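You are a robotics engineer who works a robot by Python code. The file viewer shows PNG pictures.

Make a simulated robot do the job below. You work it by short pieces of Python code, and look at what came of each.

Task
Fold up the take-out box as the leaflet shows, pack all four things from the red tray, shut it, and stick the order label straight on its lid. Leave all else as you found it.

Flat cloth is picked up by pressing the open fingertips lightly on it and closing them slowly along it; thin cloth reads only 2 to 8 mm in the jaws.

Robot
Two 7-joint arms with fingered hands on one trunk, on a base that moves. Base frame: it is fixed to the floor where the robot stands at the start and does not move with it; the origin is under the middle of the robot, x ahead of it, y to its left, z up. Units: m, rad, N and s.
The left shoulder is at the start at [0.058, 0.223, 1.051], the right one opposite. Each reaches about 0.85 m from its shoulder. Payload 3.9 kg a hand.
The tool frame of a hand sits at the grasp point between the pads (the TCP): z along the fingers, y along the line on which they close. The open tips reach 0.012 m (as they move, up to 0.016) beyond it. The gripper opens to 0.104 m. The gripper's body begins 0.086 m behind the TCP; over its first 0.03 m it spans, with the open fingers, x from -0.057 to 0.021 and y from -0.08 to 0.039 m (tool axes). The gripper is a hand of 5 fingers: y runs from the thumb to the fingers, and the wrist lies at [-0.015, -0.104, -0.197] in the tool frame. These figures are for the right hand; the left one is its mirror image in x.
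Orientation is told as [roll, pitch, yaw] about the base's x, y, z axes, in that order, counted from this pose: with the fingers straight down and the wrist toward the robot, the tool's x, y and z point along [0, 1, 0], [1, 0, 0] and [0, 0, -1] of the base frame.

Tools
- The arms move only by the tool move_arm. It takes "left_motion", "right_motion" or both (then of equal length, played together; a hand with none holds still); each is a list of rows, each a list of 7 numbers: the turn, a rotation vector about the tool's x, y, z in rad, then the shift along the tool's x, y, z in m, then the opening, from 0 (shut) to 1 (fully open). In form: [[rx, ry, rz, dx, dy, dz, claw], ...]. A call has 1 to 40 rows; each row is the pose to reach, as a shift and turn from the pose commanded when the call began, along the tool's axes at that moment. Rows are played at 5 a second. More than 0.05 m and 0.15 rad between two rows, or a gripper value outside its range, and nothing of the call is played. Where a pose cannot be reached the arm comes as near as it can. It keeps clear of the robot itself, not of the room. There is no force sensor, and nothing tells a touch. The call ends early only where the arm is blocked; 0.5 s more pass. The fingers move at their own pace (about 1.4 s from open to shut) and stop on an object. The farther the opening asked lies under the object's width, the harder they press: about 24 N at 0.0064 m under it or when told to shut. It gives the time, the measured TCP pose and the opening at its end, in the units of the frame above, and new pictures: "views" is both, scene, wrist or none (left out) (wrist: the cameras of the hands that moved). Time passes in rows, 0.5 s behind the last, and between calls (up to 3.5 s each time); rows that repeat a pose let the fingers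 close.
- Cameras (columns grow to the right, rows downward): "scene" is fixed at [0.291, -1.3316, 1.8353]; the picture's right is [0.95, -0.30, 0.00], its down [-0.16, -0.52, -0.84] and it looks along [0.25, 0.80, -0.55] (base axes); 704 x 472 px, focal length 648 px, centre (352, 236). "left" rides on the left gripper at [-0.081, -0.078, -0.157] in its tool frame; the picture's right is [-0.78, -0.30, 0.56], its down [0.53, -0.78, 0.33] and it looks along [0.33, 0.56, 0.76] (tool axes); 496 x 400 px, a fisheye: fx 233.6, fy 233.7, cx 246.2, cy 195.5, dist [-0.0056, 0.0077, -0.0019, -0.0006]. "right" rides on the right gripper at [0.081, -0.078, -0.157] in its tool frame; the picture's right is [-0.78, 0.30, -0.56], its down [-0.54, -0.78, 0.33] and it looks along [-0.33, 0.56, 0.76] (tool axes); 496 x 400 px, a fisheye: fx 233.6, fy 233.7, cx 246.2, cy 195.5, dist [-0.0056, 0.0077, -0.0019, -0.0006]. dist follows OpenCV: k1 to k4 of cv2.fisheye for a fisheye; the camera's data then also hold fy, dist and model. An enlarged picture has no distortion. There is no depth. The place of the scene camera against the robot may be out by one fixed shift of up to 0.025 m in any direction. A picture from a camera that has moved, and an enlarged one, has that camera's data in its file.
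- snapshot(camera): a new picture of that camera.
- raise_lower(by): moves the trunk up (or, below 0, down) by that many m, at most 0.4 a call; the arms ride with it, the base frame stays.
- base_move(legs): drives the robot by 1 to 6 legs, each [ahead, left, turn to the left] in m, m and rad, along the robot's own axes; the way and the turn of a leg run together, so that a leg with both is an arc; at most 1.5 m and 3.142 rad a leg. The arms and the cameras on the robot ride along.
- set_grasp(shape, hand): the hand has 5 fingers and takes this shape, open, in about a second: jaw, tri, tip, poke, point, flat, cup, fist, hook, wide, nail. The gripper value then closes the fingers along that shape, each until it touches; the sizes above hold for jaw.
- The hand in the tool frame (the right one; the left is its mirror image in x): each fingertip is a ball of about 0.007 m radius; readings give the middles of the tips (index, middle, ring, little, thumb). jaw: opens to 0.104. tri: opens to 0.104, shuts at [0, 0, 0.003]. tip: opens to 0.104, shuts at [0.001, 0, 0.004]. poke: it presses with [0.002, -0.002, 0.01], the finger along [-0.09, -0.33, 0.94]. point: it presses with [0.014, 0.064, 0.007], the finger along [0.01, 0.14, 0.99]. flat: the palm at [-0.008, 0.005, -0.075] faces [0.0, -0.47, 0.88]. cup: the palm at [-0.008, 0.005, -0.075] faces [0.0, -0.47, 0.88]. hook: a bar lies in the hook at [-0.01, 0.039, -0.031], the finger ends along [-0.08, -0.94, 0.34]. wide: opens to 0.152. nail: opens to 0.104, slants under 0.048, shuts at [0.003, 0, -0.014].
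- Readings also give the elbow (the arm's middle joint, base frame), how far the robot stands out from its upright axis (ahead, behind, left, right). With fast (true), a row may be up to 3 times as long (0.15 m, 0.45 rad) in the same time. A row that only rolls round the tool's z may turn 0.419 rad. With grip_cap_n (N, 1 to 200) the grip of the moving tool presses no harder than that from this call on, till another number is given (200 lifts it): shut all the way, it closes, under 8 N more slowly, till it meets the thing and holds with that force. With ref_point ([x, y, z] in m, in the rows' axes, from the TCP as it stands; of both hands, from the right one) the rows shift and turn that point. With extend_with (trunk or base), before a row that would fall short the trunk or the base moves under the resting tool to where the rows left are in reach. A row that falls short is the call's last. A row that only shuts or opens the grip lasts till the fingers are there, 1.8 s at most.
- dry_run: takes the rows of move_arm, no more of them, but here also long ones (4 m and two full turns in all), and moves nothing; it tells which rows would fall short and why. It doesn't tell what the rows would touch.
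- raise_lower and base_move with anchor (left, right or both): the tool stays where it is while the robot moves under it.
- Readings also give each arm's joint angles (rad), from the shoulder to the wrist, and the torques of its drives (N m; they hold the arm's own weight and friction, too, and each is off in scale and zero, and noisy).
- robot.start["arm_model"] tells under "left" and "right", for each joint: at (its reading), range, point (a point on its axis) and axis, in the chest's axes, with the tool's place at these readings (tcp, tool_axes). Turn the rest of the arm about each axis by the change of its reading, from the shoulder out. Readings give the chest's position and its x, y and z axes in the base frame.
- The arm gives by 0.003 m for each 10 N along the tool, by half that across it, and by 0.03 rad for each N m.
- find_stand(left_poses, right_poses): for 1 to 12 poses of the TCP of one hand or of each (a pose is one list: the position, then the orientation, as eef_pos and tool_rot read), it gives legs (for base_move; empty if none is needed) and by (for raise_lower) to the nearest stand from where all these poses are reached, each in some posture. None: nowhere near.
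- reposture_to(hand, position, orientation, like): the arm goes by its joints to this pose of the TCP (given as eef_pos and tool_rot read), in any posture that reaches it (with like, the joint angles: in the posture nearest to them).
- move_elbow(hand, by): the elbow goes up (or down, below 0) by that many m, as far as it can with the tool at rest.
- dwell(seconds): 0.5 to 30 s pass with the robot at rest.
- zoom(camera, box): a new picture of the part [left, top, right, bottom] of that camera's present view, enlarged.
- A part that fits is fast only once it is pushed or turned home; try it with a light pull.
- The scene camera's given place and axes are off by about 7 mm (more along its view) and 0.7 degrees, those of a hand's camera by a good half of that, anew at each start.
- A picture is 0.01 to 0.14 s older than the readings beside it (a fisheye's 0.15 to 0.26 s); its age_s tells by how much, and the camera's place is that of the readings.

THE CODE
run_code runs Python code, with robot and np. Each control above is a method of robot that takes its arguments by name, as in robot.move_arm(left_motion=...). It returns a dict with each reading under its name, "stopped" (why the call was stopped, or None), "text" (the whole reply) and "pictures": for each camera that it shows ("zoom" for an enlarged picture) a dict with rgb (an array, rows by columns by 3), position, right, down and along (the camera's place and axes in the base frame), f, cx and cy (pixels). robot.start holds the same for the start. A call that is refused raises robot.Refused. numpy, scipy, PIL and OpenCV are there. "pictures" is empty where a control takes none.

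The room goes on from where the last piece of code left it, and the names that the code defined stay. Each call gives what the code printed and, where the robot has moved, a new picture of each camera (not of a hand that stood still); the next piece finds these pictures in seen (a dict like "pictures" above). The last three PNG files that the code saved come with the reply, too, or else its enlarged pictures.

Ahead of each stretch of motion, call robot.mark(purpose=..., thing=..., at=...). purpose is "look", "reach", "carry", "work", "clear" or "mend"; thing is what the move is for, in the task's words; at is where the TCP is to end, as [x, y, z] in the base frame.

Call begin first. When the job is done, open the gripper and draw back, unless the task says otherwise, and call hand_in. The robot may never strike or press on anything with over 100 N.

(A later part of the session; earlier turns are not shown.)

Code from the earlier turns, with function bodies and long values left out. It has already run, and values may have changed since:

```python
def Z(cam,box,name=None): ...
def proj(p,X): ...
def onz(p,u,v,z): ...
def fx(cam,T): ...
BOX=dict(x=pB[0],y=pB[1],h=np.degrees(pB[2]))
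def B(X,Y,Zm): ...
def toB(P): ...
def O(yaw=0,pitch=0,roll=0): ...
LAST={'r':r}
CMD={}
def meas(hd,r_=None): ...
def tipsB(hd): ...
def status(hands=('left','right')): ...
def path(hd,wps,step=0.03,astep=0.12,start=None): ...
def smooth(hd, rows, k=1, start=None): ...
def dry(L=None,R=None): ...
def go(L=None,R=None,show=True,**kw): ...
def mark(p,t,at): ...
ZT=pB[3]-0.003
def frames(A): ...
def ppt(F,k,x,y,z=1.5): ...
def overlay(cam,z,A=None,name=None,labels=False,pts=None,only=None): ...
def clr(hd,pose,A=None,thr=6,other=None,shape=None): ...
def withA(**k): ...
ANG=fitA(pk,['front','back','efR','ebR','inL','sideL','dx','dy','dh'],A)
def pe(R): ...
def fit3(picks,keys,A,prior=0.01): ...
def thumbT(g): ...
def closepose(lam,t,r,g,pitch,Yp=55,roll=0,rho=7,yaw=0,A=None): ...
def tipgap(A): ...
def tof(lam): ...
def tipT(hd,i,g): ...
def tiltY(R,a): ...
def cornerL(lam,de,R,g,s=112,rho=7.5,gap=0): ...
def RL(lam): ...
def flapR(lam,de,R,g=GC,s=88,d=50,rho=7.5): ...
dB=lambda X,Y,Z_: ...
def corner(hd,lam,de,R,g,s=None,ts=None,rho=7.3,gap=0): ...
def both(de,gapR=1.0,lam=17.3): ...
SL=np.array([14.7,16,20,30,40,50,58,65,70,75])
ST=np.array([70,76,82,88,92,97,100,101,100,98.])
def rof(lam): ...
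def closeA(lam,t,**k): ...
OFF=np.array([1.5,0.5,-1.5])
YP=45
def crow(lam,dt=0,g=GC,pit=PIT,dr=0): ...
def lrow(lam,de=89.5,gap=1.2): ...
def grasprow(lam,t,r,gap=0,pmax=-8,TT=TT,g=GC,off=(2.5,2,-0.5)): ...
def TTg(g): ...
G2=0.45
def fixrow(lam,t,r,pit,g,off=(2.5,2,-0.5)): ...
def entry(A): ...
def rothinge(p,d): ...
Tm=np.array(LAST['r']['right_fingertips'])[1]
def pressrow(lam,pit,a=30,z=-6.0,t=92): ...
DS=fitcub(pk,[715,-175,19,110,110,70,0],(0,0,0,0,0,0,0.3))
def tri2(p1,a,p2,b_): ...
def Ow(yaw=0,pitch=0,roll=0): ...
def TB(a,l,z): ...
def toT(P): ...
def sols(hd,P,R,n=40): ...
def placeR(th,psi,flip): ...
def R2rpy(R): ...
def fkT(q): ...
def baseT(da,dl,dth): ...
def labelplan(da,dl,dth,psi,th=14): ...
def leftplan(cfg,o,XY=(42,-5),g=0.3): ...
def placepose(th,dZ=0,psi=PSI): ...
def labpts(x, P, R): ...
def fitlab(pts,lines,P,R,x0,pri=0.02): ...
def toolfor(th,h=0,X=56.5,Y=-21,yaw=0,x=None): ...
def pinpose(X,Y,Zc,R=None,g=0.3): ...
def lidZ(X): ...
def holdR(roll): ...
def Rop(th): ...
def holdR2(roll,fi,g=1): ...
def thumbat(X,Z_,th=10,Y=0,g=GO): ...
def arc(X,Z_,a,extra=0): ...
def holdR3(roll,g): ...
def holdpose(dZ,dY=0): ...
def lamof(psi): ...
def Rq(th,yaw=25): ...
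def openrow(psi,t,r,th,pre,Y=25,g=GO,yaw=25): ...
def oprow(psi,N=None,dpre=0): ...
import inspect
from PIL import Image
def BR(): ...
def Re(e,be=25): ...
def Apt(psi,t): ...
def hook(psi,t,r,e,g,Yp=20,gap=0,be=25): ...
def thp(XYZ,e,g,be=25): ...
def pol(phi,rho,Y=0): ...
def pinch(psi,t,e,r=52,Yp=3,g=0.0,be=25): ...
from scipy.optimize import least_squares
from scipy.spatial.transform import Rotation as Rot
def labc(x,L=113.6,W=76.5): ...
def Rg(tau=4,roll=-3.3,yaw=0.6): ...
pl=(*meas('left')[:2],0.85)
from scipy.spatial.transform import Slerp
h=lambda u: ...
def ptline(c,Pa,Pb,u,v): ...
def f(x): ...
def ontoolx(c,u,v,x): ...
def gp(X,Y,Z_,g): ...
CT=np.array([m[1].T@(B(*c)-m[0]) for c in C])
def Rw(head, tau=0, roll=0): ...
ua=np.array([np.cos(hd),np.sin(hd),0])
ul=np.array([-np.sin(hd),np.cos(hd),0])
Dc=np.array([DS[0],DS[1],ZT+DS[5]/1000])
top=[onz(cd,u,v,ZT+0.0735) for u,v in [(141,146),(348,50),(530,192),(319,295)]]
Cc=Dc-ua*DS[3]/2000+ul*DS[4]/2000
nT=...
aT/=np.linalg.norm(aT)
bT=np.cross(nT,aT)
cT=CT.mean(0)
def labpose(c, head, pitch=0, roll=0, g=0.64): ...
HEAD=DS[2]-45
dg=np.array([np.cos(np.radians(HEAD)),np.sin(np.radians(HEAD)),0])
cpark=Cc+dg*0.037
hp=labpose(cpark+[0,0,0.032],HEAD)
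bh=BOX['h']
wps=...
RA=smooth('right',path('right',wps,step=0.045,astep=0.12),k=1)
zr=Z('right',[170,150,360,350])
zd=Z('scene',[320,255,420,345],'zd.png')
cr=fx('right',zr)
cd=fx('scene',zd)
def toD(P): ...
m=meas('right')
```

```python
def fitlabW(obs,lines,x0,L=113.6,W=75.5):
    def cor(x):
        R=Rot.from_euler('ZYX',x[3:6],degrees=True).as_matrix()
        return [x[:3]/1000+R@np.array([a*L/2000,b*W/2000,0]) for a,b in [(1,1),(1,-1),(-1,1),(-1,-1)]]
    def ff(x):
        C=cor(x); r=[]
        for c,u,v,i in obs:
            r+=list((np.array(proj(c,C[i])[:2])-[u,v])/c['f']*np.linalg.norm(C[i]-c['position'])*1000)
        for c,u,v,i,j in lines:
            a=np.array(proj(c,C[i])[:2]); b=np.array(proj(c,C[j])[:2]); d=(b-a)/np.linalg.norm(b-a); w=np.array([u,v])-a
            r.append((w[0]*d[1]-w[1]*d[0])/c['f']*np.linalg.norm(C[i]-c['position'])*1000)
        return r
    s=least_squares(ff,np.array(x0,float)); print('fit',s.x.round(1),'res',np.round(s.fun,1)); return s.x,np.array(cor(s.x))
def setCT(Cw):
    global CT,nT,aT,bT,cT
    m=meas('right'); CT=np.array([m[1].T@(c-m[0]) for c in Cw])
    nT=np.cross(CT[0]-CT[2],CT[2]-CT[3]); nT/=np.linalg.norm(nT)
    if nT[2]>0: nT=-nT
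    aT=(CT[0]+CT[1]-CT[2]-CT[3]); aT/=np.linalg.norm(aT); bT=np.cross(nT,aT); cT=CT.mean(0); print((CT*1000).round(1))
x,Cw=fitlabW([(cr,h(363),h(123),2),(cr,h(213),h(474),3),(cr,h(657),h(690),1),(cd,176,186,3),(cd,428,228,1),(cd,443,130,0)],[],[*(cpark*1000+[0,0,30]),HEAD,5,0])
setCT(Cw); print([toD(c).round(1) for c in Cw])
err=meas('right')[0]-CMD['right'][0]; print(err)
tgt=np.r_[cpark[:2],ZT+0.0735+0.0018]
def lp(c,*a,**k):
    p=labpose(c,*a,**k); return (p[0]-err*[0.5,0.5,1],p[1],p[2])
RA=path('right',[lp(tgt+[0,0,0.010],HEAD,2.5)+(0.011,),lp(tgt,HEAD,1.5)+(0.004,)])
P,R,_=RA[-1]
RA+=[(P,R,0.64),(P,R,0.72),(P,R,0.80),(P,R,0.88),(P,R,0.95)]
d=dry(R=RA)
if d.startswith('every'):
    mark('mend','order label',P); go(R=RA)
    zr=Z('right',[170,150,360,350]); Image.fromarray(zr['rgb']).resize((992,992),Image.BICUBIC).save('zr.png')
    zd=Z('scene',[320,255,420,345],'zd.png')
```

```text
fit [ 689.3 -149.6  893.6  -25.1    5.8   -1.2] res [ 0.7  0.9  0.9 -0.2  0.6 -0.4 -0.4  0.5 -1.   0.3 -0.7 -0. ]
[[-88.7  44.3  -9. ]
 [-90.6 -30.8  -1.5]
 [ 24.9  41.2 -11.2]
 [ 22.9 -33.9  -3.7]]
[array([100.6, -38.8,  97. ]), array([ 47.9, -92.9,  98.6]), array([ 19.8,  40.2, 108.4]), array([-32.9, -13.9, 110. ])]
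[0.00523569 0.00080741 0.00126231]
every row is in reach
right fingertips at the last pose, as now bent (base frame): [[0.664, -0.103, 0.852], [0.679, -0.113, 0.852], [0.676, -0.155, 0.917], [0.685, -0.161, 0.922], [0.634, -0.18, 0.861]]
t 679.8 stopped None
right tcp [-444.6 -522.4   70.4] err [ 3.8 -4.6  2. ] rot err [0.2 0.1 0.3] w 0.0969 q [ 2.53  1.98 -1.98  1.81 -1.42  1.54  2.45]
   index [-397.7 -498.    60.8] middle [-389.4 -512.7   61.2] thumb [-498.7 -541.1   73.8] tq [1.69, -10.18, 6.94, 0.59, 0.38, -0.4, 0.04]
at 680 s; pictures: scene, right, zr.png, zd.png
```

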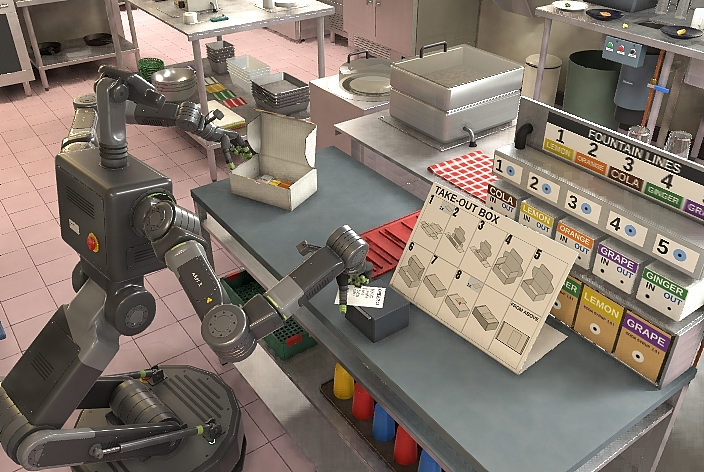

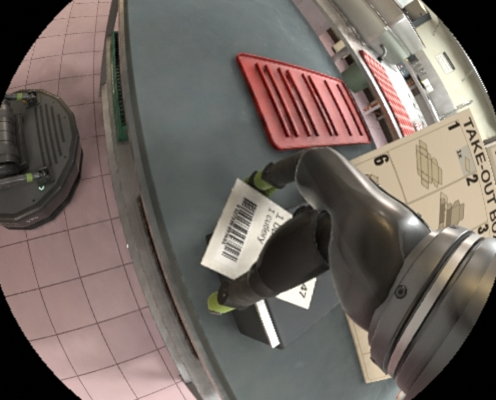

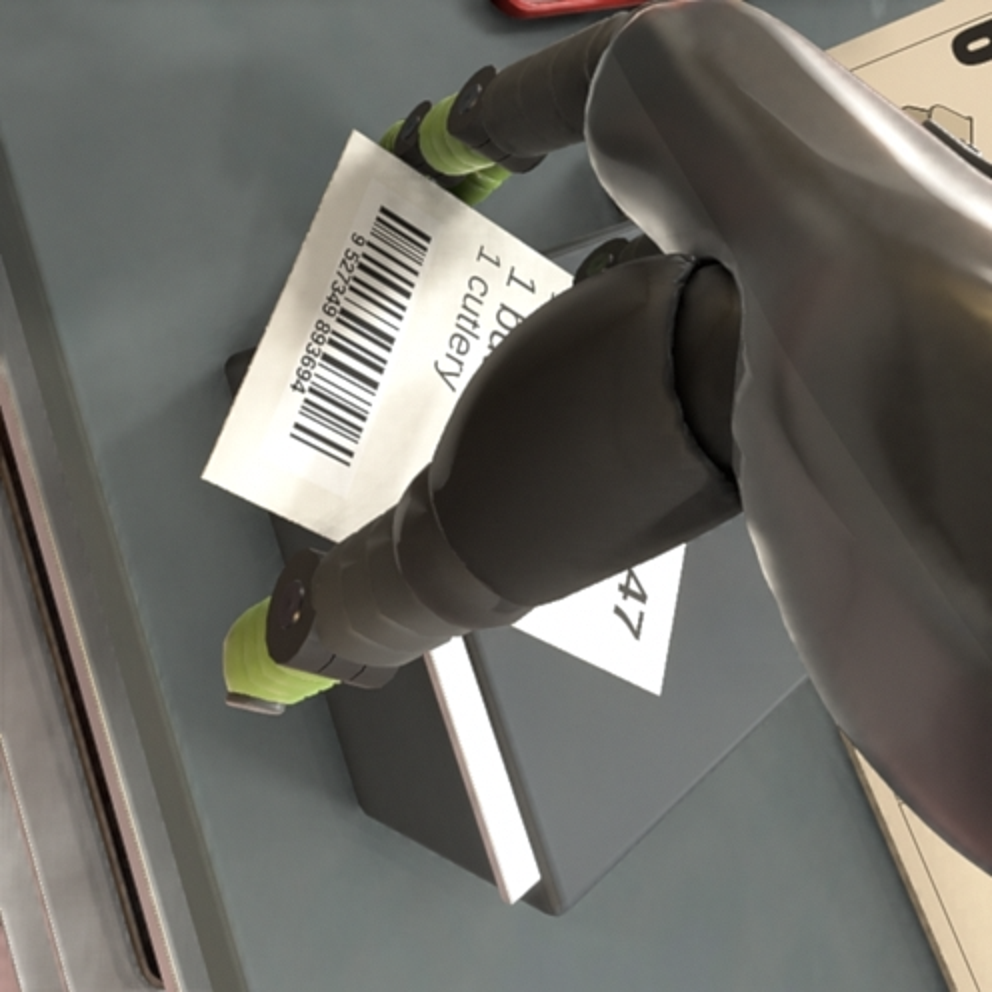

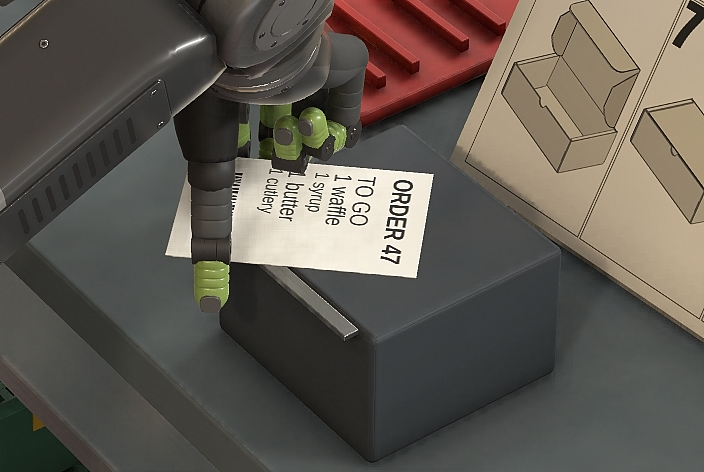

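```python
PARK=dict(CMD=CMD['right'],meas=meas('right'),q=LAST['r']['right_joint angles'])
cr=fx('right',zr); cd=fx('scene',zd)
xP,CwP=fitlabW([(cr,h(355),h(130),2),(cr,h(202),h(477),3),(cr,h(660),h(695),1),(cd,165,255,3),(cd,416,278,1),(cd,433,173,0),(cd,187,157,2)],[],[*(cpark*1000),HEAD,0,0])
print([toD(c).round(1) for c in CwP])
print(SL,ST,OFF,YP)
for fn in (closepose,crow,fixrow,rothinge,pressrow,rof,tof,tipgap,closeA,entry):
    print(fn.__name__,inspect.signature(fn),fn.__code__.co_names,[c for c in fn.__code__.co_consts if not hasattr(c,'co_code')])
zs=Z('scene',[225,100,335,215],'zs.png'); zl=Z('left',[190,20,440,280],'zl.png')
overlay('scene',zs,ANG,'o1.png',only=['tuck','lid','dustR','dustL','front','sideR']); overlay('left',zl,ANG,'o2.png',only=['tuck','lid','dustR','dustL','front','sideR'])
```

```text
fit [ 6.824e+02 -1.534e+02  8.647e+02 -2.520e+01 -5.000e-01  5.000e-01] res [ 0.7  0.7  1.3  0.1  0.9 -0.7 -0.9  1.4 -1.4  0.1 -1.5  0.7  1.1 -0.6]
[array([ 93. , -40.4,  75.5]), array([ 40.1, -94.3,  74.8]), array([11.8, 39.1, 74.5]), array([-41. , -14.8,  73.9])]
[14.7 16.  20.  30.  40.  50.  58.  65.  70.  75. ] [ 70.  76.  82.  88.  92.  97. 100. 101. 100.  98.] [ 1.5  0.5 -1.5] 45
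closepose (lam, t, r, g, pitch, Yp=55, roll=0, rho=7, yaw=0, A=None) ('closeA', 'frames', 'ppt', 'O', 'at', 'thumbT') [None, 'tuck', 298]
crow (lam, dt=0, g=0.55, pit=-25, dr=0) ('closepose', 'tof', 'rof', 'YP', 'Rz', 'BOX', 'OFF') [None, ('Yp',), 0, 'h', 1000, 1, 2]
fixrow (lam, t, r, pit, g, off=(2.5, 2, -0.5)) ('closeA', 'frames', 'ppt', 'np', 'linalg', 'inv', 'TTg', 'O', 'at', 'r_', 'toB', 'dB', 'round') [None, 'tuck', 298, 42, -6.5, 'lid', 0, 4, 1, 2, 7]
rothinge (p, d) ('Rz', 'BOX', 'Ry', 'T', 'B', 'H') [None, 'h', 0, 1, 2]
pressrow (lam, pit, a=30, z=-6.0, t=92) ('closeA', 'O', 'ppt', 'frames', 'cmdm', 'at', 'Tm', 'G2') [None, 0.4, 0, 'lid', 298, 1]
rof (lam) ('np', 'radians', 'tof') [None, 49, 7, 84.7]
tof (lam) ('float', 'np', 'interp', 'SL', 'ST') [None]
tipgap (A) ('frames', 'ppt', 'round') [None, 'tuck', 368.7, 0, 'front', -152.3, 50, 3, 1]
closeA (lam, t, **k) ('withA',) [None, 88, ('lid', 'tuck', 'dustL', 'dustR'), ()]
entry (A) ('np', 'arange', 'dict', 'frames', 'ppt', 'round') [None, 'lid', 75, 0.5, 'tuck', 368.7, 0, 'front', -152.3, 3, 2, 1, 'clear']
at 680 s; pictures: zl.png, o1.png, o2.png
```

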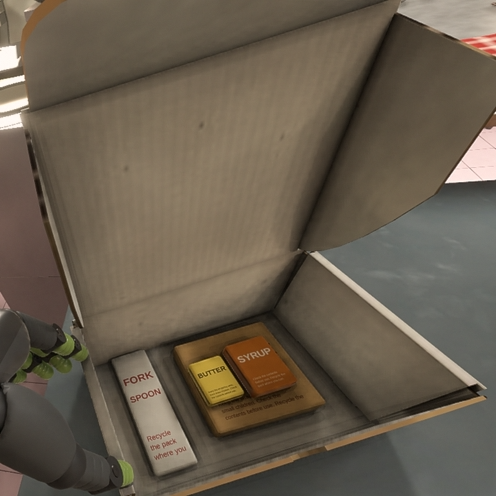

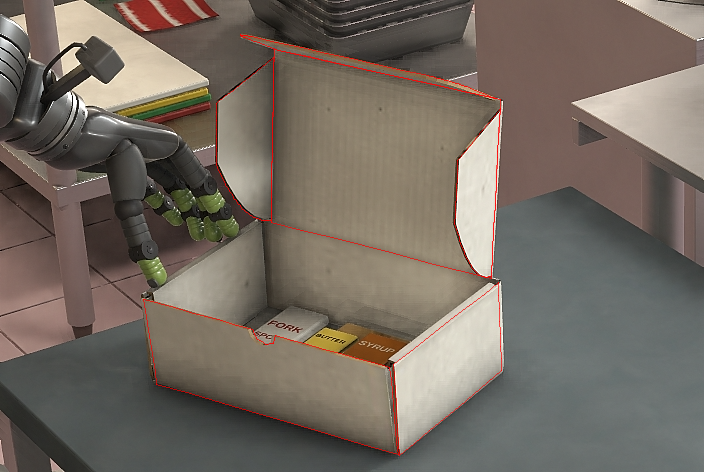

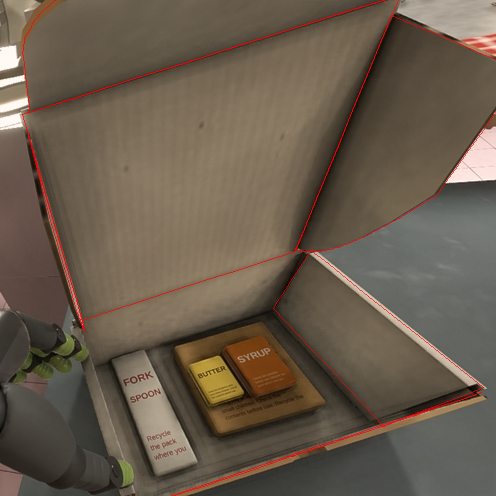

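```python
def inpanel(A_,k,P):
    F=frames(A_); o=ppt(F,k,0,0,0); ex=ppt(F,k,1,0,0)-o; ey=ppt(F,k,0,1,0)-o; ez=ppt(F,k,0,0,1)-o
    return np.c_[ex,ey,ez].T@(np.array(P)-o)
for lam in (-4,5,14.7,20,30,40,50,58,65,70):
    p=crow(lam); A_=closeA(lam,tof(lam))
    th=toB(p[0]+p[1]@thumbT(p[2])); ix=toB(p[0]+p[1]@tipT('right',1,p[2]))
    print(lam,tof(lam),'tcp',toB(p[0]).round(0),'thumb',th.round(0),'in tuck',(inpanel(A_,'tuck',th)-[298,0,0]).round(0),'mid in lid',(inpanel(A_,'lid',ix)-[298,0,0]).round(0),'z',(BR().T@p[1])[:,2].round(2),clr('right',p,A_,thr=4,other=pl))
for lam,t in [(58,100),(62,100),(65,100),(65,96),(65,104),(68,100)]:
    A_=closeA(lam,t); print(lam,t,tipgap(A_),entry(A_))
print(TTg(0.5),Tm if 'Tm' in globals() else None,G2)
```

```text
Traceback (most recent call last):
  File "code372", line 6, in <module>
    th=toB(p[0]+p[1]@thumbT(p[2])); ix=toB(p[0]+p[1]@tipT('right',1,p[2]))
                            ~^^^
IndexError: tuple index out of range
at 680 s; pictures: none, as the robot has not moved
```

```python
o=crow(30); print(type(o),len(o),[type(x) for x in o])
for lam in (-4,5,14.7,20,30,40,50,58,65,70):
    o=crow(lam); p=o[0] if isinstance(o[0],tuple) else o; A_=closeA(lam,tof(lam))
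    th=toB(p[0]+p[1]@thumbT(p[2])); ix=toB(p[0]+p[1]@tipT('right',1,p[2]))
    print(lam,tof(lam),'tcp',toB(p[0]).round(0),'thumb',th.round(0),'in tuck',(inpanel(A_,'tuck',th)-[298,0,0]).round(0),'mid in lid',(inpanel(A_,'lid',ix)-[298,0,0]).round(0),'z',(BR().T@p[1])[:,2].round(2),clr('right',p,A_,thr=4))
for lam,t in [(58,100),(62,100),(65,100),(65,96),(65,104),(68,100)]:
    A_=closeA(lam,t); print(lam,t,tipgap(A_),entry(A_))
print(TTg(0.5),Tm if 'Tm' in globals() else None,G2)
```

```text
<class 'tuple'> 2 [<class 'tuple'>, <class 'dict'>]
-4 70.0 tcp [ 97.  45. 272.] thumb [ 65.  45. 254.] in tuck [49. 45. -6.] mid in lid [ 63.  35. -16.] z [ 0.42  0.   -0.91] {'tuck': 'thumb_tip -2'}
5 70.0 tcp [ 71.  45. 266.] thumb [ 39.  45. 249.] in tuck [48. 45. -6.] mid in lid [ 53.  35. -22.] z [ 0.42  0.   -0.91] {'tuck': 'thumb_tip -2'}
14.7 70.0 tcp [ 44.  45. 256.] thumb [ 12.  45. 239.] in tuck [47. 45. -6.] mid in lid [ 41.  35. -27.] z [ 0.42  0.   -0.91] {'tuck': 'thumb_tip -3'}
20 82.0 tcp [ 30.  46. 239.] thumb [ -2.  46. 221.] in tuck [46. 46. -5.] mid in lid [ 24.  35. -26.] z [ 0.42  0.   -0.91] {'tuck': 'thumb_tip -3'}
30 88.0 tcp [  9.  46. 218.] thumb [-23.  46. 200.] in tuck [44. 46. -5.] mid in lid [  7.  35. -27.] z [ 0.42  0.   -0.91] {'tuck': 'thumb_tip -3'}
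40 92.0 tcp [ -8.  46. 196.] thumb [-40.  46. 178.] in tuck [43. 46. -5.] mid in lid [ -9.  35. -26.] z [ 0.42  0.   -0.91] {'tuck': 'thumb_tip -4'}
50 97.0 tcp [-20.  45. 171.] thumb [-52.  45. 154.] in tuck [42. 45. -5.] mid in lid [-25.  35. -24.] z [ 0.42  0.   -0.91] {'tuck': 'thumb_tip -4'}
58 100.0 tcp [-27.  46. 152.] thumb [-59.  46. 134.] in tuck [41. 46. -5.] mid in lid [-36.  35. -20.] z [ 0.42  0.   -0.91] {'tuck': 'thumb_tip -4'}
65 101.0 tcp [-32.  45. 135.] thumb [-64.  45. 117.] in tuck [40. 45. -5.] mid in lid [-44.  35. -16.] z [ 0.42  0.   -0.91] {'tuck': 'thumb_tip -3'}
70 100.0 tcp [-35.  45. 122.] thumb [-67.  45. 105.] in tuck [40. 45. -5.] mid in lid [-48.  35. -13.] z [ 0.42  0.   -0.91] {'tuck': 'thumb_tip -3'}
58 100 (array([-68.1,   0. , 105. ]), array([-76.1,  50. ,  79.5])) (np.float64(68.0), 'clear', np.float64(5.8))
62 100 (array([-69.5,   0. ,  94.5]), array([-76.1,  50. ,  79.5])) (np.float64(68.0), 'clear', np.float64(5.8))
65 100 (array([-70.1,   0. ,  86.6]), array([-76.1,  50. ,  79.5])) (np.float64(68.0), 'clear', np.float64(5.8))
65 96 (array([-74.7,   0. ,  88.6]), array([-76.1,  50. ,  79.5])) (np.float64(68.5), 'clear', np.float64(1.2))
65 104 (array([-65.5,   0. ,  85. ]), array([-76.1,  50. ,  79.5])) (np.float64(67.5), 'clear', np.float64(10.6))
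68 100 (array([-70.3,   0. ,  78.7]), array([-76.1,  50. ,  79.5])) (np.float64(68.0), 'clear', np.float64(5.8))
[[ 0.0059  0.0337  0.0036]
 [-0.0105  0.0335  0.0038]
 [-0.0273  0.0333  0.001 ]
 [-0.0426  0.0356 -0.0111]
 [-0.0011 -0.0359  0.0038]] [-0.011   0.0292  0.0038] 0.45
at 680 s; pictures: none, as the robot has not moved
```

```python
ANG['tuck']=66.5
SL=np.array([-4.4,-2,3,10,20,30,40,50,58,65,70,75]); ST=np.array([66.5,71,77,82,87,91,94,98,101,102.5,102,100])
def tof(lam): return float(np.interp(lam,SL,ST))
def rof(lam): return 54-7*np.radians(lam+tof(lam)-62.1)
YP=30
def Acl(lam,t): return withA(lid=lam,tuck=t,dustL=86 if lam<24 else 89,dustR=85 if lam<24 else 89)
def crow2(lam,dt=0,g=0.55,pit=-25,gap=0,off=(0,0,-1.5),dr=0):
    A_=Acl(lam,tof(lam)+dt); c=ppt(frames(A_),'tuck',298+rof(lam)+dr,YP,-7.5-gap); R=O(0,pit,0)
    return (B(*(c+off))-R@thumbT(g),R,g)
pl=(*meas('left')[:2],0.85)
F=frames(ANG); print('inner wall faces',ppt(F,'inR',0,-210,0).round(1),ppt(F,'inL',0,210,0).round(1))
def camd(p):
    a=p[0]+p[1]@np.array([0.081,-0.078,-0.157]); b=pl[0]+pl[1]@np.array([-0.081,-0.078,-0.157]); w=pl[0]+pl[1]@np.array([0.015,-0.104,-0.197])
    return round(np.linalg.norm(a-b)*1000),round(np.linalg.norm(a-w)*1000)
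for lam in (-4.4,3,10,20,30,40,50,58,65,72):
    p=crow2(lam); print(lam,toB(p[0]).round(0),clr('right',p,Acl(lam,tof(lam)),thr=14,other=pl),camd(p))
P0_,R0_,_=CMD['right']; pre=crow2(-4.4,gap=10)
sl=Slerp([0,1],Rot.from_matrix(np.array([R0_,pre[1]])))
S=lambda a:sl(a).as_matrix()
wps=[(P0_+[0,0,0.035],R0_,0.95,0.018),(P0_+[-0.005,0.03,0.09],S(0.08),0.9,0.035),(np.array([0.62,0.15,ZT+0.25]),S(0.45),0.7,0.05),(B(-10,-20,322),S(0.85),0.55,0.05),(pre[0]+dB(-8,0,24),pre[1],0.55,0.04),pre+(0.013,)]
RA=smooth('right',path('right',wps,step=0.05,astep=0.13),k=1); print(len(RA))
for p in RA[-9:]: print(toB(p[0]).round(0),clr('right',p,ANG,thr=20,other=pl),camd(p))
RC=[crow2(l) for l in (-4.4,-2,3,10,17,24,31,38,45,52,58,65,72)]
d=dry(R=RA+RC)
```

```text
inner wall faces [   0.  -108.4   75.2] [  0.  108.4  75.2]
-4.4 [ 97.  30. 276.] {'tuck': 'thumb_tip -2, thumb 7'} (124, 177)
3 [ 71.  30. 263.] {'tuck': 'thumb_tip -2, thumb 10'} (105, 159)
10 [ 51.  30. 252.] {'tuck': 'thumb_tip -2, thumb 12'} (92, 147)
20 [ 27.  30. 235.] {'tuck': 'thumb_tip -2, thumb 13'} (80, 134)
30 [  6.  30. 215.] {'tuck': 'thumb_tip -2, thumb 13'} (73, 124)
40 [-11.  30. 194.] {'tuck': 'thumb_tip -2, thumb 12'} (73, 119)
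50 [-23.  30. 169.] {'lid': 'middle_tip 12, index_tip 12', 'tuck': 'thumb_tip -2, thumb 11'} (77, 118)
58 [-29.  30. 150.] {'lid': 'middle_tip 9, index_tip 9, ring_tip 12', 'tuck': 'thumb_tip -2, thumb 9'} (84, 120)
65 [-33.  30. 132.] {'lid': 'middle_tip 5, index_tip 5, ring_tip 8', 'tuck': 'thumb_tip -1, thumb 8'} (92, 124)
72 [-37.  30. 115.] {'front': 'thumb_tip 10', 'lid': 'middle_tip -0, index_tip 0, ring_tip 3', 'tuck': 'thumb_tip -1, thumb 7'} (102, 130)
23
[-105. -121.  295.] {} (270, 333)
[-74. -87. 304.] {} (237, 298)
[-42. -54. 313.] {} (210, 267)
[ -9. -24. 319.] {} (189, 242)
[ 25.  -3. 317.] {} (171, 222)
[ 60.  13. 313.] {} (158, 208)
[ 87.  26. 307.] {'tuck': 'thumb_tip 19'} (151, 199)
[ 99.  30. 296.] {'tuck': 'thumb_tip 16'} (144, 192)
[103.  30. 284.] {'tuck': 'thumb_tip 8, thumb 17'} (134, 185)
right hand would fall short: row 11, 12, 13, 14, 15, 16, 17, 18, 19, 20, 21, 22, 23, 24, 25, 26, 27, 28, 29, 30, 31, 32, 33, 34, 35, 36 (row 11: joint 2, 7 at its end (1 is at the shoulder); short by 0.013 m and 0.017 rad; another posture of the arm reaches the last pose; with extend_with the robot looks for a place from which the rows are in reach)
right fingertips at the last pose, as now bent (base frame): [[0.591, 0.577, 0.924], [0.604, 0.566, 0.926], [0.557, 0.497, 0.954], [0.562, 0.486, 0.959], [0.524, 0.5, 0.88]]
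at 680 s; pictures: scene
```

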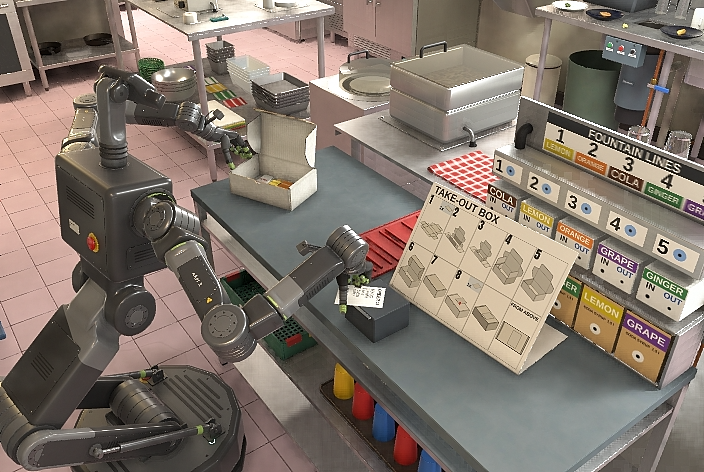

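```python
YAW=25
def crow2(lam,dt=0,g=0.55,pit=-25,gap=0,off=(0,0,-1.5),dr=0):
    A_=Acl(lam,tof(lam)+dt); c=ppt(frames(A_),'tuck',298+rof(lam)+dr,YP,-7.5-gap); R=Rq(90+pit,YAW)
    return (B(*(c+off))-R@thumbT(g),R,g)
def approach():
    pre=crow2(-4.4,gap=10)
    sl=Slerp([0,1],Rot.from_matrix(np.array([R0_,pre[1]])))
    S=lambda a:sl(a).as_matrix()
    wps=[(P0_+[0,0,0.035],R0_,0.95,0.018),(P0_+[0.0,0.03,0.08],S(0.08),0.9,0.035),(np.array([0.67,0.18,ZT+0.20]),S(0.5),0.7,0.05),(B(-10,-30,310),S(0.9),0.55,0.05),(pre[0]+dB(-8,0,24),pre[1],0.55,0.04),pre+(0.013,)]
    return smooth('right',path('right',wps,step=0.05,astep=0.13),k=1)
for YAW in (20,30):
    RA=approach(); RC=[crow2(l) for l in (-4.4,-2,3,10,17,24,31,38,45,52,58,65,72)]
    print(YAW,len(RA)); d=dry(R=RA+RC)
    print([camd(p)[0] for p in RC])
```

```text
20 24
right hand would fall short: row 9, 10, 11, 12, 13, 14, 15, 16, 17, 18, 19, 30 (row 9: joint 1, 7 at its end (1 is at the shoulder); short by 0.051 m and 0.035 rad; another posture of the arm reaches the last pose; with extend_with the robot looks for a place from which the rows are in reach)
right fingertips at the last pose, as now bent (base frame): [[0.566, 0.591, 0.924], [0.582, 0.586, 0.926], [0.561, 0.504, 0.954], [0.57, 0.496, 0.959], [0.53, 0.496, 0.88]]
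[126, 121, 113, 106, 101, 99, 100, 102, 105, 110, 114, 121, 129]
30 24
every row is in reach
right fingertips at the last pose, as now bent (base frame): [[0.552, 0.594, 0.924], [0.569, 0.592, 0.926], [0.562, 0.508, 0.954], [0.572, 0.502, 0.959], [0.533, 0.495, 0.88]]
[135, 131, 124, 118, 115, 114, 115, 117, 121, 125, 129, 135, 143]
at 680 s; pictures: scene
```

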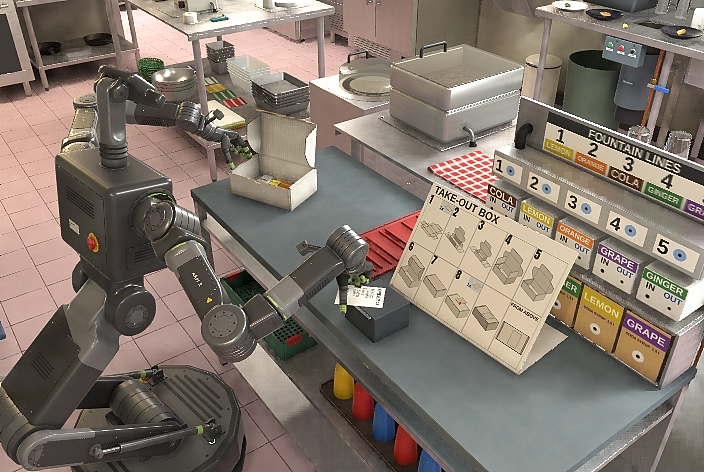

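```python
YAW=30
pre=crow2(-4.4,gap=10)
wps=[(P0_+[0,0,0.035],R0_,0.95,0.018),(P0_+[0.0,0.035,0.075],Rw(70,-2,-4),0.9,0.035),(np.array([0.665,0.17,ZT+0.17]),Rw(92,0,3),0.75,0.05),(B(-60,-70,285),Rq(74,40),0.55,0.05),(B(40,15,322),Rq(66,31),0.55,0.05),(pre[0]+dB(-6,0,20),pre[1],0.55,0.04),pre+(0.011,)]
RA=smooth('right',path('right',wps,step=0.05,astep=0.13),k=1); print(len(RA))
for p in RA[-11:]: print(toB(p[0]).round(0),clr('right',p,ANG,thr=20,other=pl),camd(p))
RC=[crow2(l) for l in (-4.4,-2,3,10,17,24,31,38,45,52,58,65,72)]
for l,p in zip((-4.4,-2,3,10,17,24,31,38,45,52,58,65,72),RC): print(l,clr('right',p,Acl(l,tof(l)),thr=12,other=pl))
d=dry(R=RA+RC)
if d.startswith('every'):
    mark('mend','take-out box lid',RA[-1][0]); go(R=RA,grip_cap_n=200)
    status(('left',))
    zs=Z('scene',[225,90,345,215],'zs.png'); overlay('scene',zs,ANG,'o1.png',only=['tuck','lid','dustR','dustL','front','sideR'])
    zd=Z('scene',[320,255,420,345],'zd.png')
```

```text
24
[-128. -171.  236.] {} (364, 442)
[-105. -137.  252.] {} (332, 410)
[ -83. -104.  269.] {} (302, 378)
[-57. -71. 284.] {} (273, 348)
[-27. -42. 297.] {} (243, 318)
[  7. -13. 310.] {} (217, 289)
[ 38.  12. 317.] {} (195, 265)
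[ 66.  31. 313.] {} (176, 246)
[ 86.  42. 304.] {'tuck': 'thumb_tip 18'} (162, 233)
[ 95.  46. 294.] {'tuck': 'thumb_tip 15'} (152, 225)
[ 98.  46. 284.] {'tuck': 'thumb_tip 8, thumb 17'} (143, 220)
-4.4 {'tuck': 'thumb_tip -2, thumb 7'}
-2 {'tuck': 'thumb_tip -2, thumb 9'}
3 {'tuck': 'thumb_tip -2, thumb 10'}
10 {'tuck': 'thumb_tip -2, thumb 12'}
17 {'tuck': 'thumb_tip -2'}
24 {'tuck': 'thumb_tip -2'}
31 {'lid': 'index_tip 7', 'tuck': 'thumb_tip -2, index_tip 7'}
38 {'lid': 'index_tip 5, middle_tip 12', 'tuck': 'thumb_tip -2, index_tip 5'}
45 {'lid': 'index_tip 4, index 9, middle_tip 11', 'tuck': 'thumb_tip -2, index_tip 6, index 9'}
52 {'lid': 'index_tip 3, index 9, middle_tip 9', 'tuck': 'thumb_tip -2, index 9, index_tip 9'}
58 {'lid': 'index_tip 2, middle_tip 7, index 8', 'tuck': 'thumb_tip -2, thumb 9'}
65 {'lid': 'index_tip -1, middle_tip 3, index 7', 'tuck': 'thumb_tip -1, thumb 7'}
72 {'front': 'thumb_tip 10', 'lid': 'index_tip -4, middle_tip -1, index 5', 'tuck': 'thumb_tip -1, thumb 6'}
every row is in reach
right fingertips at the last pose, as now bent (base frame): [[0.552, 0.594, 0.924], [0.569, 0.592, 0.926], [0.562, 0.508, 0.954], [0.572, 0.502, 0.959], [0.533, 0.495, 0.88]]
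t 686.0 stopped None
right tcp [ 97.5  45.  285.9] err [-0.7 -1.   1.4] rot err [-0.2 -0.1  0.7] w 0.0579 q [ 2.28 -0.1  -2.14  0.84 -0.65  0.46  3.01]
   index [122.2  69.3 297. ] middle [130.7  55.7 297.3] thumb [ 69.6  28.3 267. ] tq [18.62, 3.79, 4.35, -6.27, -0.01, -0.93, 0.11]
t 686.0 stopped None
left tcp [ -7.9 123.6  89.4] err [ 1.7 -2.1  8.4] rot err [-1.  -0.4 -0.2] w 0.0912 q [ 1.85  1.07 -1.69  1.99  1.06 -0.99  1.57]
   index [ 41.4 117.7  85.5] middle [ 39.  133.8  79.1] thumb [-56.3 115.8  88.9] tq [5.06, -2.44, 0.47, 0.79, 0.22, -0.61, -0.36]
at 686 s; pictures: scene, right, left, zs.png, o1.png, zd.png
```

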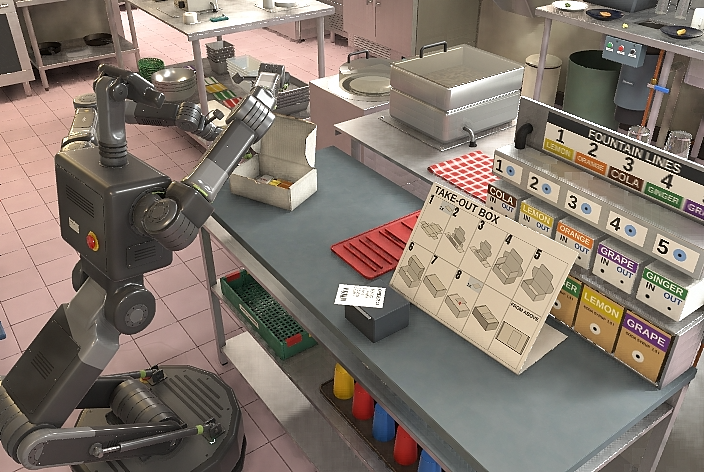

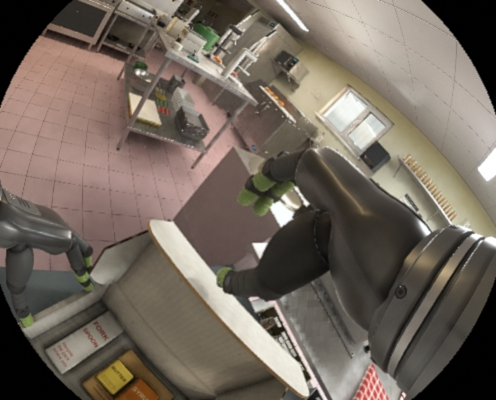

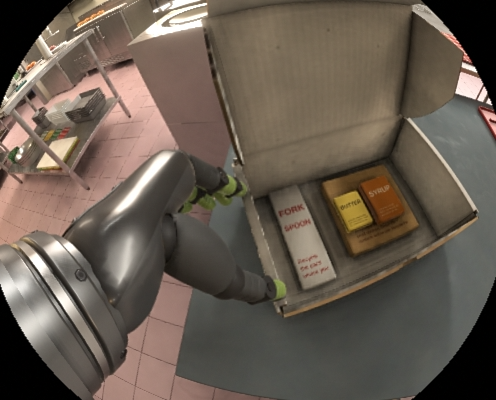

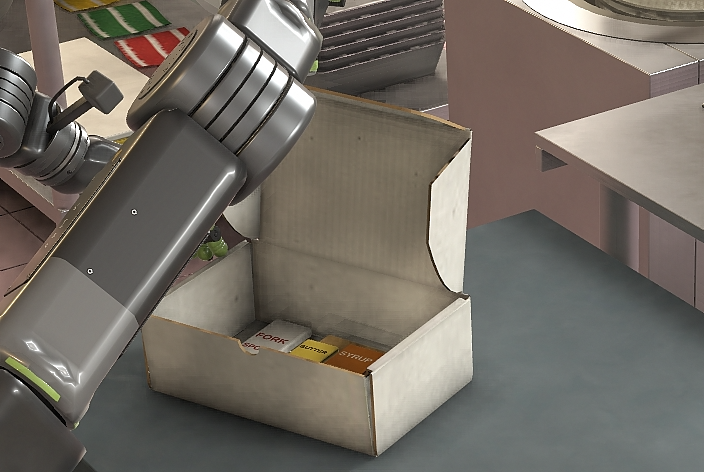

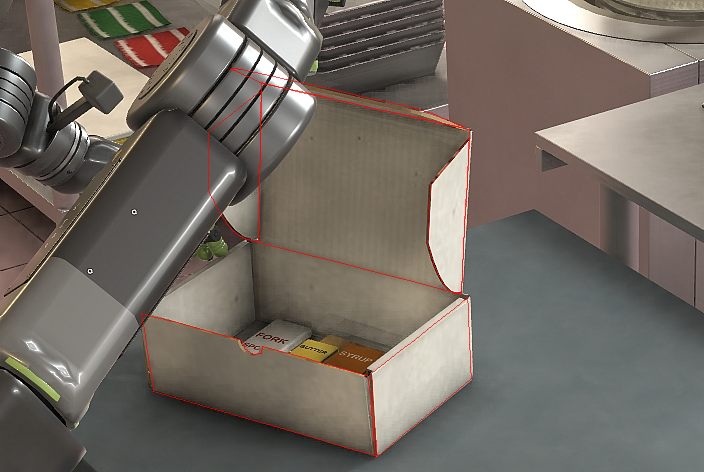

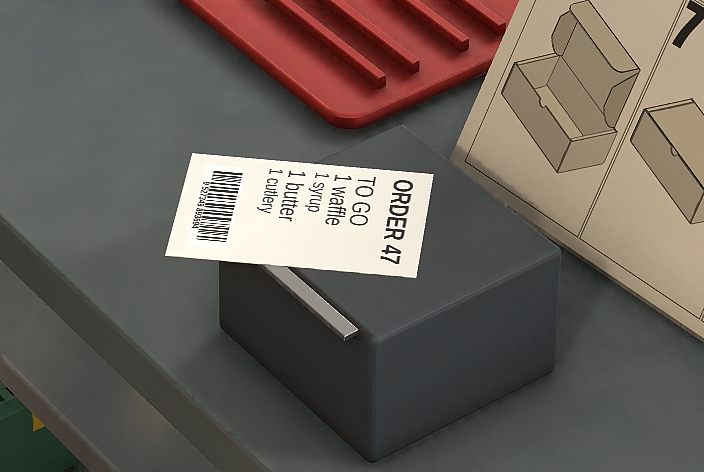

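```python
LS=(-4.4,-2,2,7,13,19,24,28,32,36,40)
RC=[crow2(-4.4,gap=4)]+[crow2(l,pit=float(np.interp(l,[0,30],[-25,-28]))) for l in LS]
d=dry(R=RC)
if d.startswith('every'):
    mark('mend','take-out box lid',RC[-1][0]); go(R=RC)
    A=Acl(40,tof(40))
    zs=Z('scene',[225,110,335,215],'zs.png'); overlay('scene',zs,A,'o1.png',only=['tuck','lid','dustR','dustL','front','sideR'])
    zl=Z('left',[210,90,440,340]); overlay('left',zl,A,'o2.png',only=['tuck','lid','dustL','front','sideL'])
```

```text
every row is in reach
right fingertips at the last pose, as now bent (base frame): [[0.566, 0.596, 0.999], [0.583, 0.592, 1.0], [0.581, 0.524, 1.032], [0.591, 0.517, 1.037], [0.557, 0.532, 0.966]]
t 688.9 stopped None
right tcp [-17.2  43.9 202. ] err [-1.5 -1.6  6.7] rot err [ 0.3 -0.3  0.3] w 0.0589 q [ 2.57  0.   -2.44  1.66 -0.12 -0.21  2.74]
   index [  7.   67.7 215.1] middle [ 16.8  53.  216.2] thumb [-44.1  28.  181.2] tq [10.56, 3.38, 2.07, -4.04, -0.17, 0.05, -0.07]
at 689 s; pictures: scene, right, zs.png, o1.png, o2.png
```

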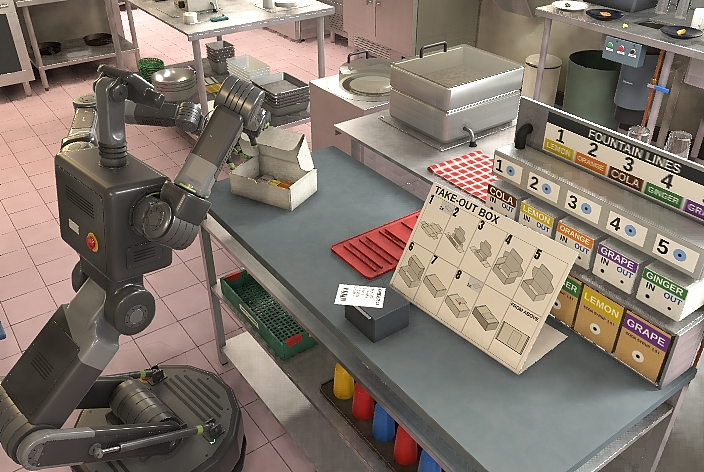

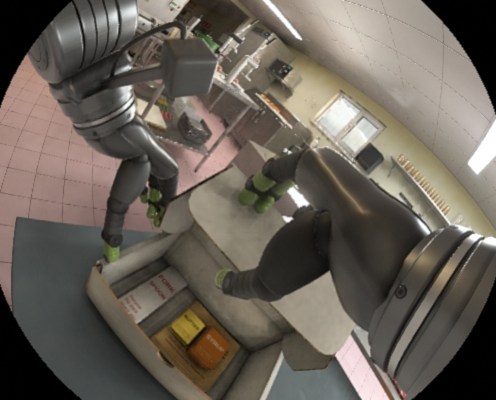

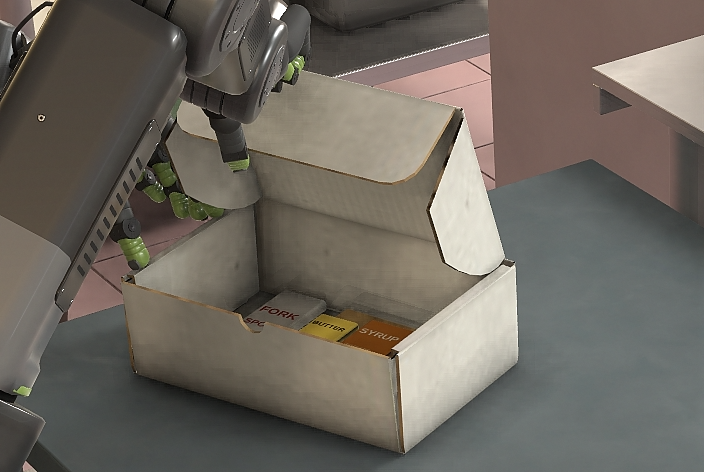

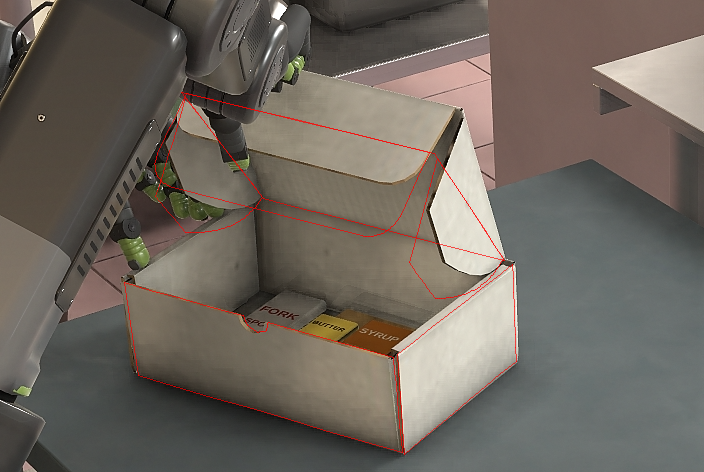

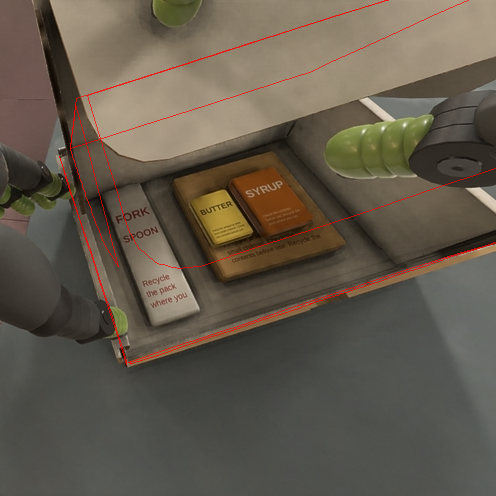

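```python
z1=Z('scene',[290,155,322,180],'z1.png')
z2=Z('right',[140,180,215,255]); Image.fromarray(z2['rgb']).resize((992,992),Image.BICUBIC).save('z2.png')
z3=Z('left',[215,150,275,220]); Image.fromarray(z3['rgb']).resize((992,992),Image.BICUBIC).save('z3.png')
status()
```

```text
t 688.9 stopped None
left tcp [ -8.3 125.3  91.8] err [ 1.3 -0.4 10.8] rot err [-0.9 -0.4 -0.3] w 0.0903 q [ 1.86  1.07 -1.69  1.99  1.06 -0.99  1.57]
   index [ 38.6 119.6  87.7] middle [ 38.6 135.5  81.6] thumb [-56.3 117.   91.5] tq [5.25, -2.16, 0.67, 0.83, 0.17, -0.7, -0.35]
right tcp [-17.2  43.9 202. ] err [-1.5 -1.6  6.7] rot err [ 0.3 -0.3  0.3] w 0.0589 q [ 2.57  0.   -2.44  1.66 -0.12 -0.21  2.74]
   index [  7.   67.7 215.1] middle [ 16.8  53.  216.2] thumb [-44.1  28.  181.2] tq [10.56, 3.38, 2.07, -4.04, -0.17, 0.05, -0.07]
at 689 s; pictures: z1.png, z2.png, z3.png
```

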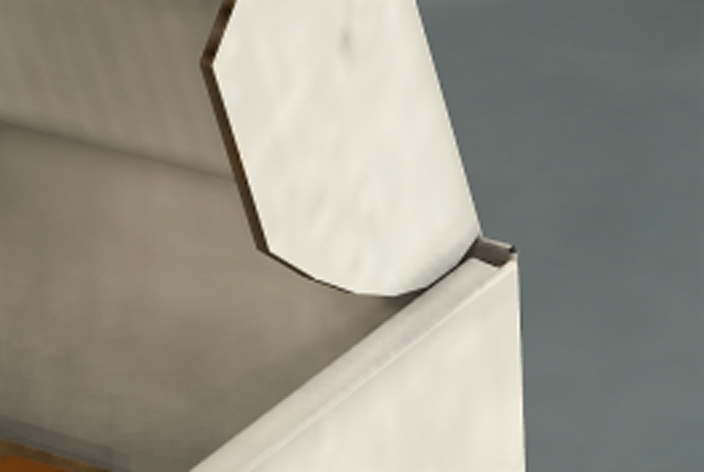

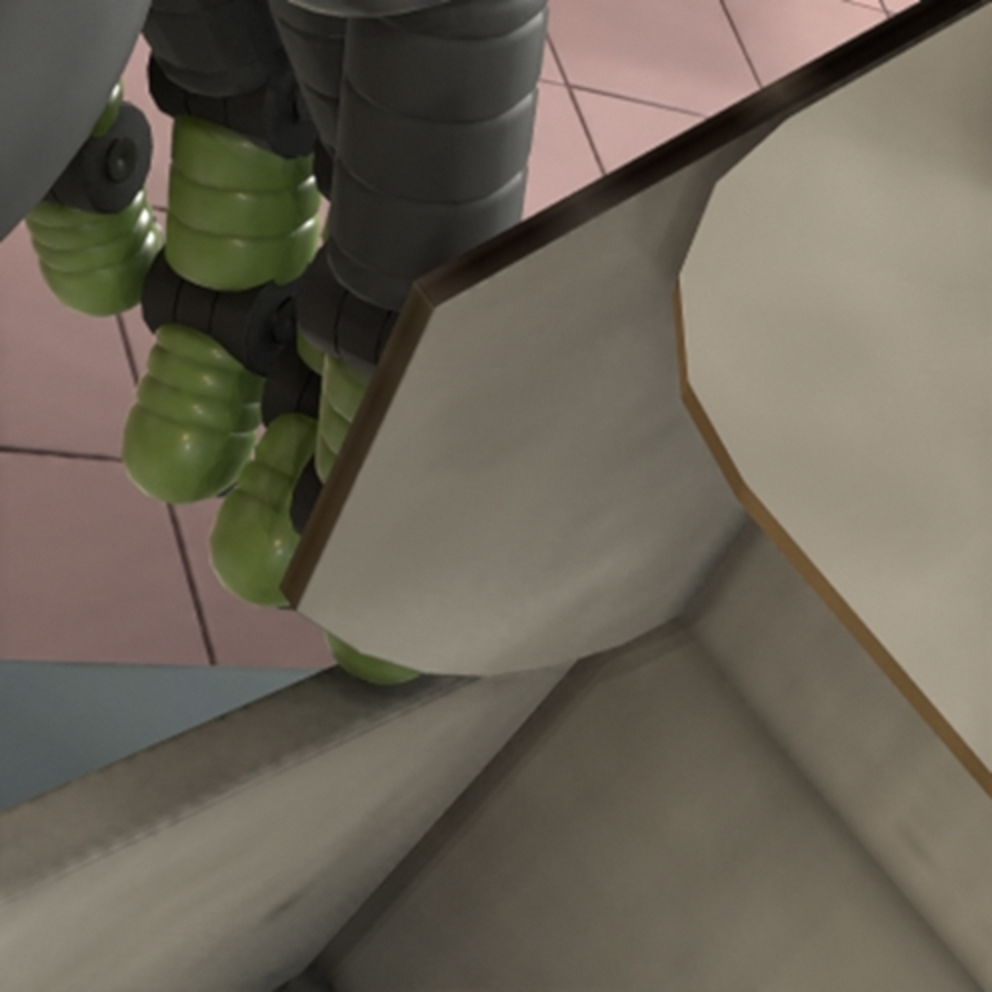

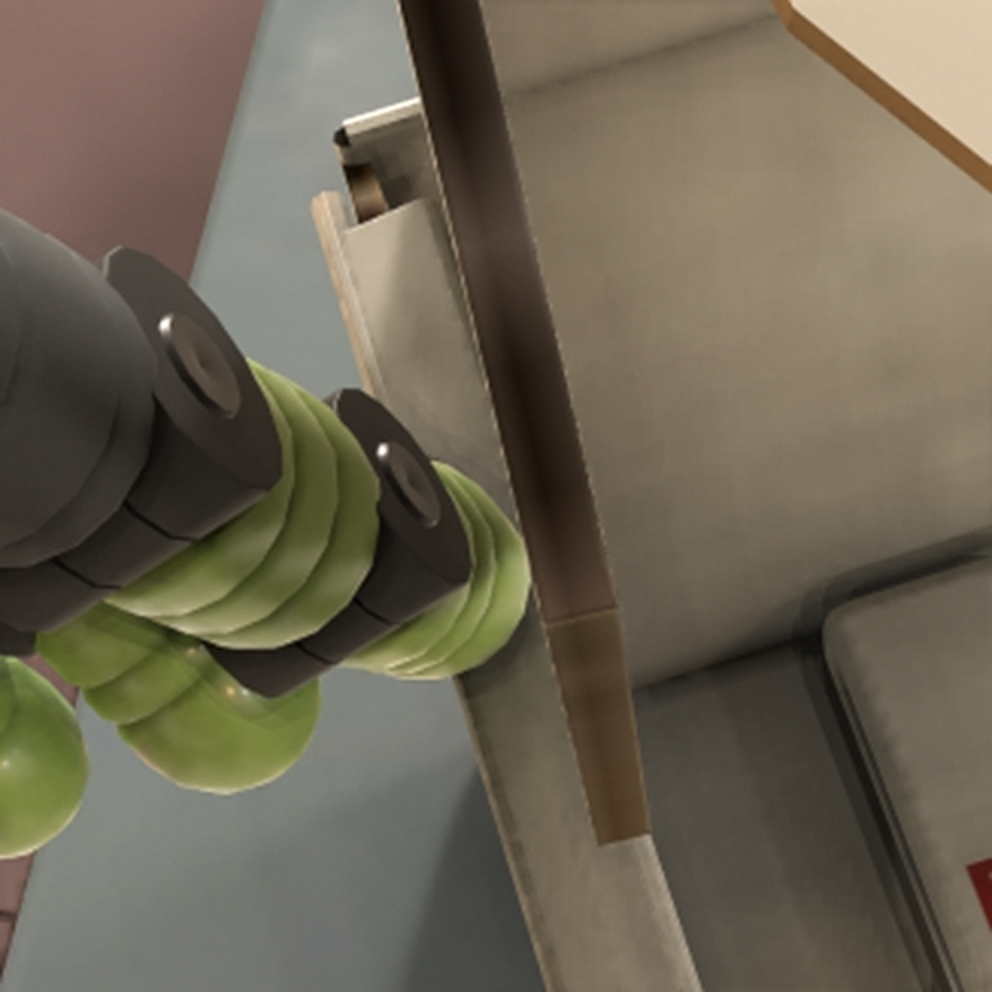

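```python
c3=fx('left',z3); c2=fx('right',z2); c1=fx('scene',z1)
z4=Z('right',[240,315,340,395]); Image.fromarray(z4['rgb']).resize((992,992),Image.BICUBIC).save('z4.png')
picks=[('scene',zs,462,108,'lid',298,-106.5,0),('scene',z1,213,66,'dustR',266.8,-176.2,0),('scene',z1,269,252,'dustR',216.5,-176.2,0),('scene',z1,518,259,'sideR',75.4,-196.5,0),
('scene',zs,518,362,'sideR',75.4,-117,0),('scene',zs,405,454,'sideR',-75.4,-117,0),('scene',zs,133,372,'sideL',-75.4,117,0),('scene',zs,392,183,'tuck',368.7,-81,0),
('right',z2,h(416),h(283),'dustL',266.8,176.2,0),('right',z2,h(281),h(588),'dustL',216.5,176.2,0),('left',z3,h(548),h(623),'dustL',266.8,176.2,0),('left',z3,h(598),h(844),'dustL',216.5,176.2,0),('left',z3,h(312),h(197),'sideL',75.4,196.5,0)]
A=fit3(picks,['dx','dy','dh','lid','tuck','dustR','dustL'],Acl(24,85))
F=frames(A)
print('rim L inner edge',[toB(onz(c3,h(u),h(v),ZT+0.0795)).round(1) for u,v in [(698,985),(660,860),(437,200)]],'outer',[toB(onz(c3,h(u),h(v),ZT+0.0795)).round(1) for u,v in [(548,985),(457,683),(314,200)]])
for nm,(u,v),pt in [('dustL 216',(598,844),(216.5,176.2)),('dustL 266',(548,623),(266.8,176.2))]:
    zz=ppt(F,'dustL',*pt,0); print(nm,zz.round(1),toB(onz(c3,h(u),h(v),ZT+zz[2]/1000)).round(1))
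overlay('scene',z1,A,'o1.png',only=['lid','dustR','sideR','rimR']); overlay('left',z3,A,'o2.png',only=['dustL','sideL','rimL'])
```

```text
{'dx': 2.1, 'dy': 1.1, 'dh': -0.7, 'lid': 23.6, 'tuck': 106.2, 'dustR': 85.2, 'dustL': 84.8} res [1.4 0.9 0.5 0.7 0.6 0.8 1.2 4.1 0.9 1.3 0.5 0.4 1.3]
rim L inner edge [array([  7.6, 111.8,  79.5]), array([ 16.9, 111.5,  79.5]), array([ 75.5, 111. ,  79.5])] outer [array([ 10.9, 120.9,  79.5]), array([ 34.6, 120.6,  79.5]), array([ 79.1, 119.8,  79.5])]
dustL 216 [ -1.2 115.5 118.1] [ -1.3 115.8 118.1]
dustL 266 [-17.1 115.7 165.8] [-17.6 115.9 165.8]
at 689 s; pictures: z4.png, o1.png, o2.png
```

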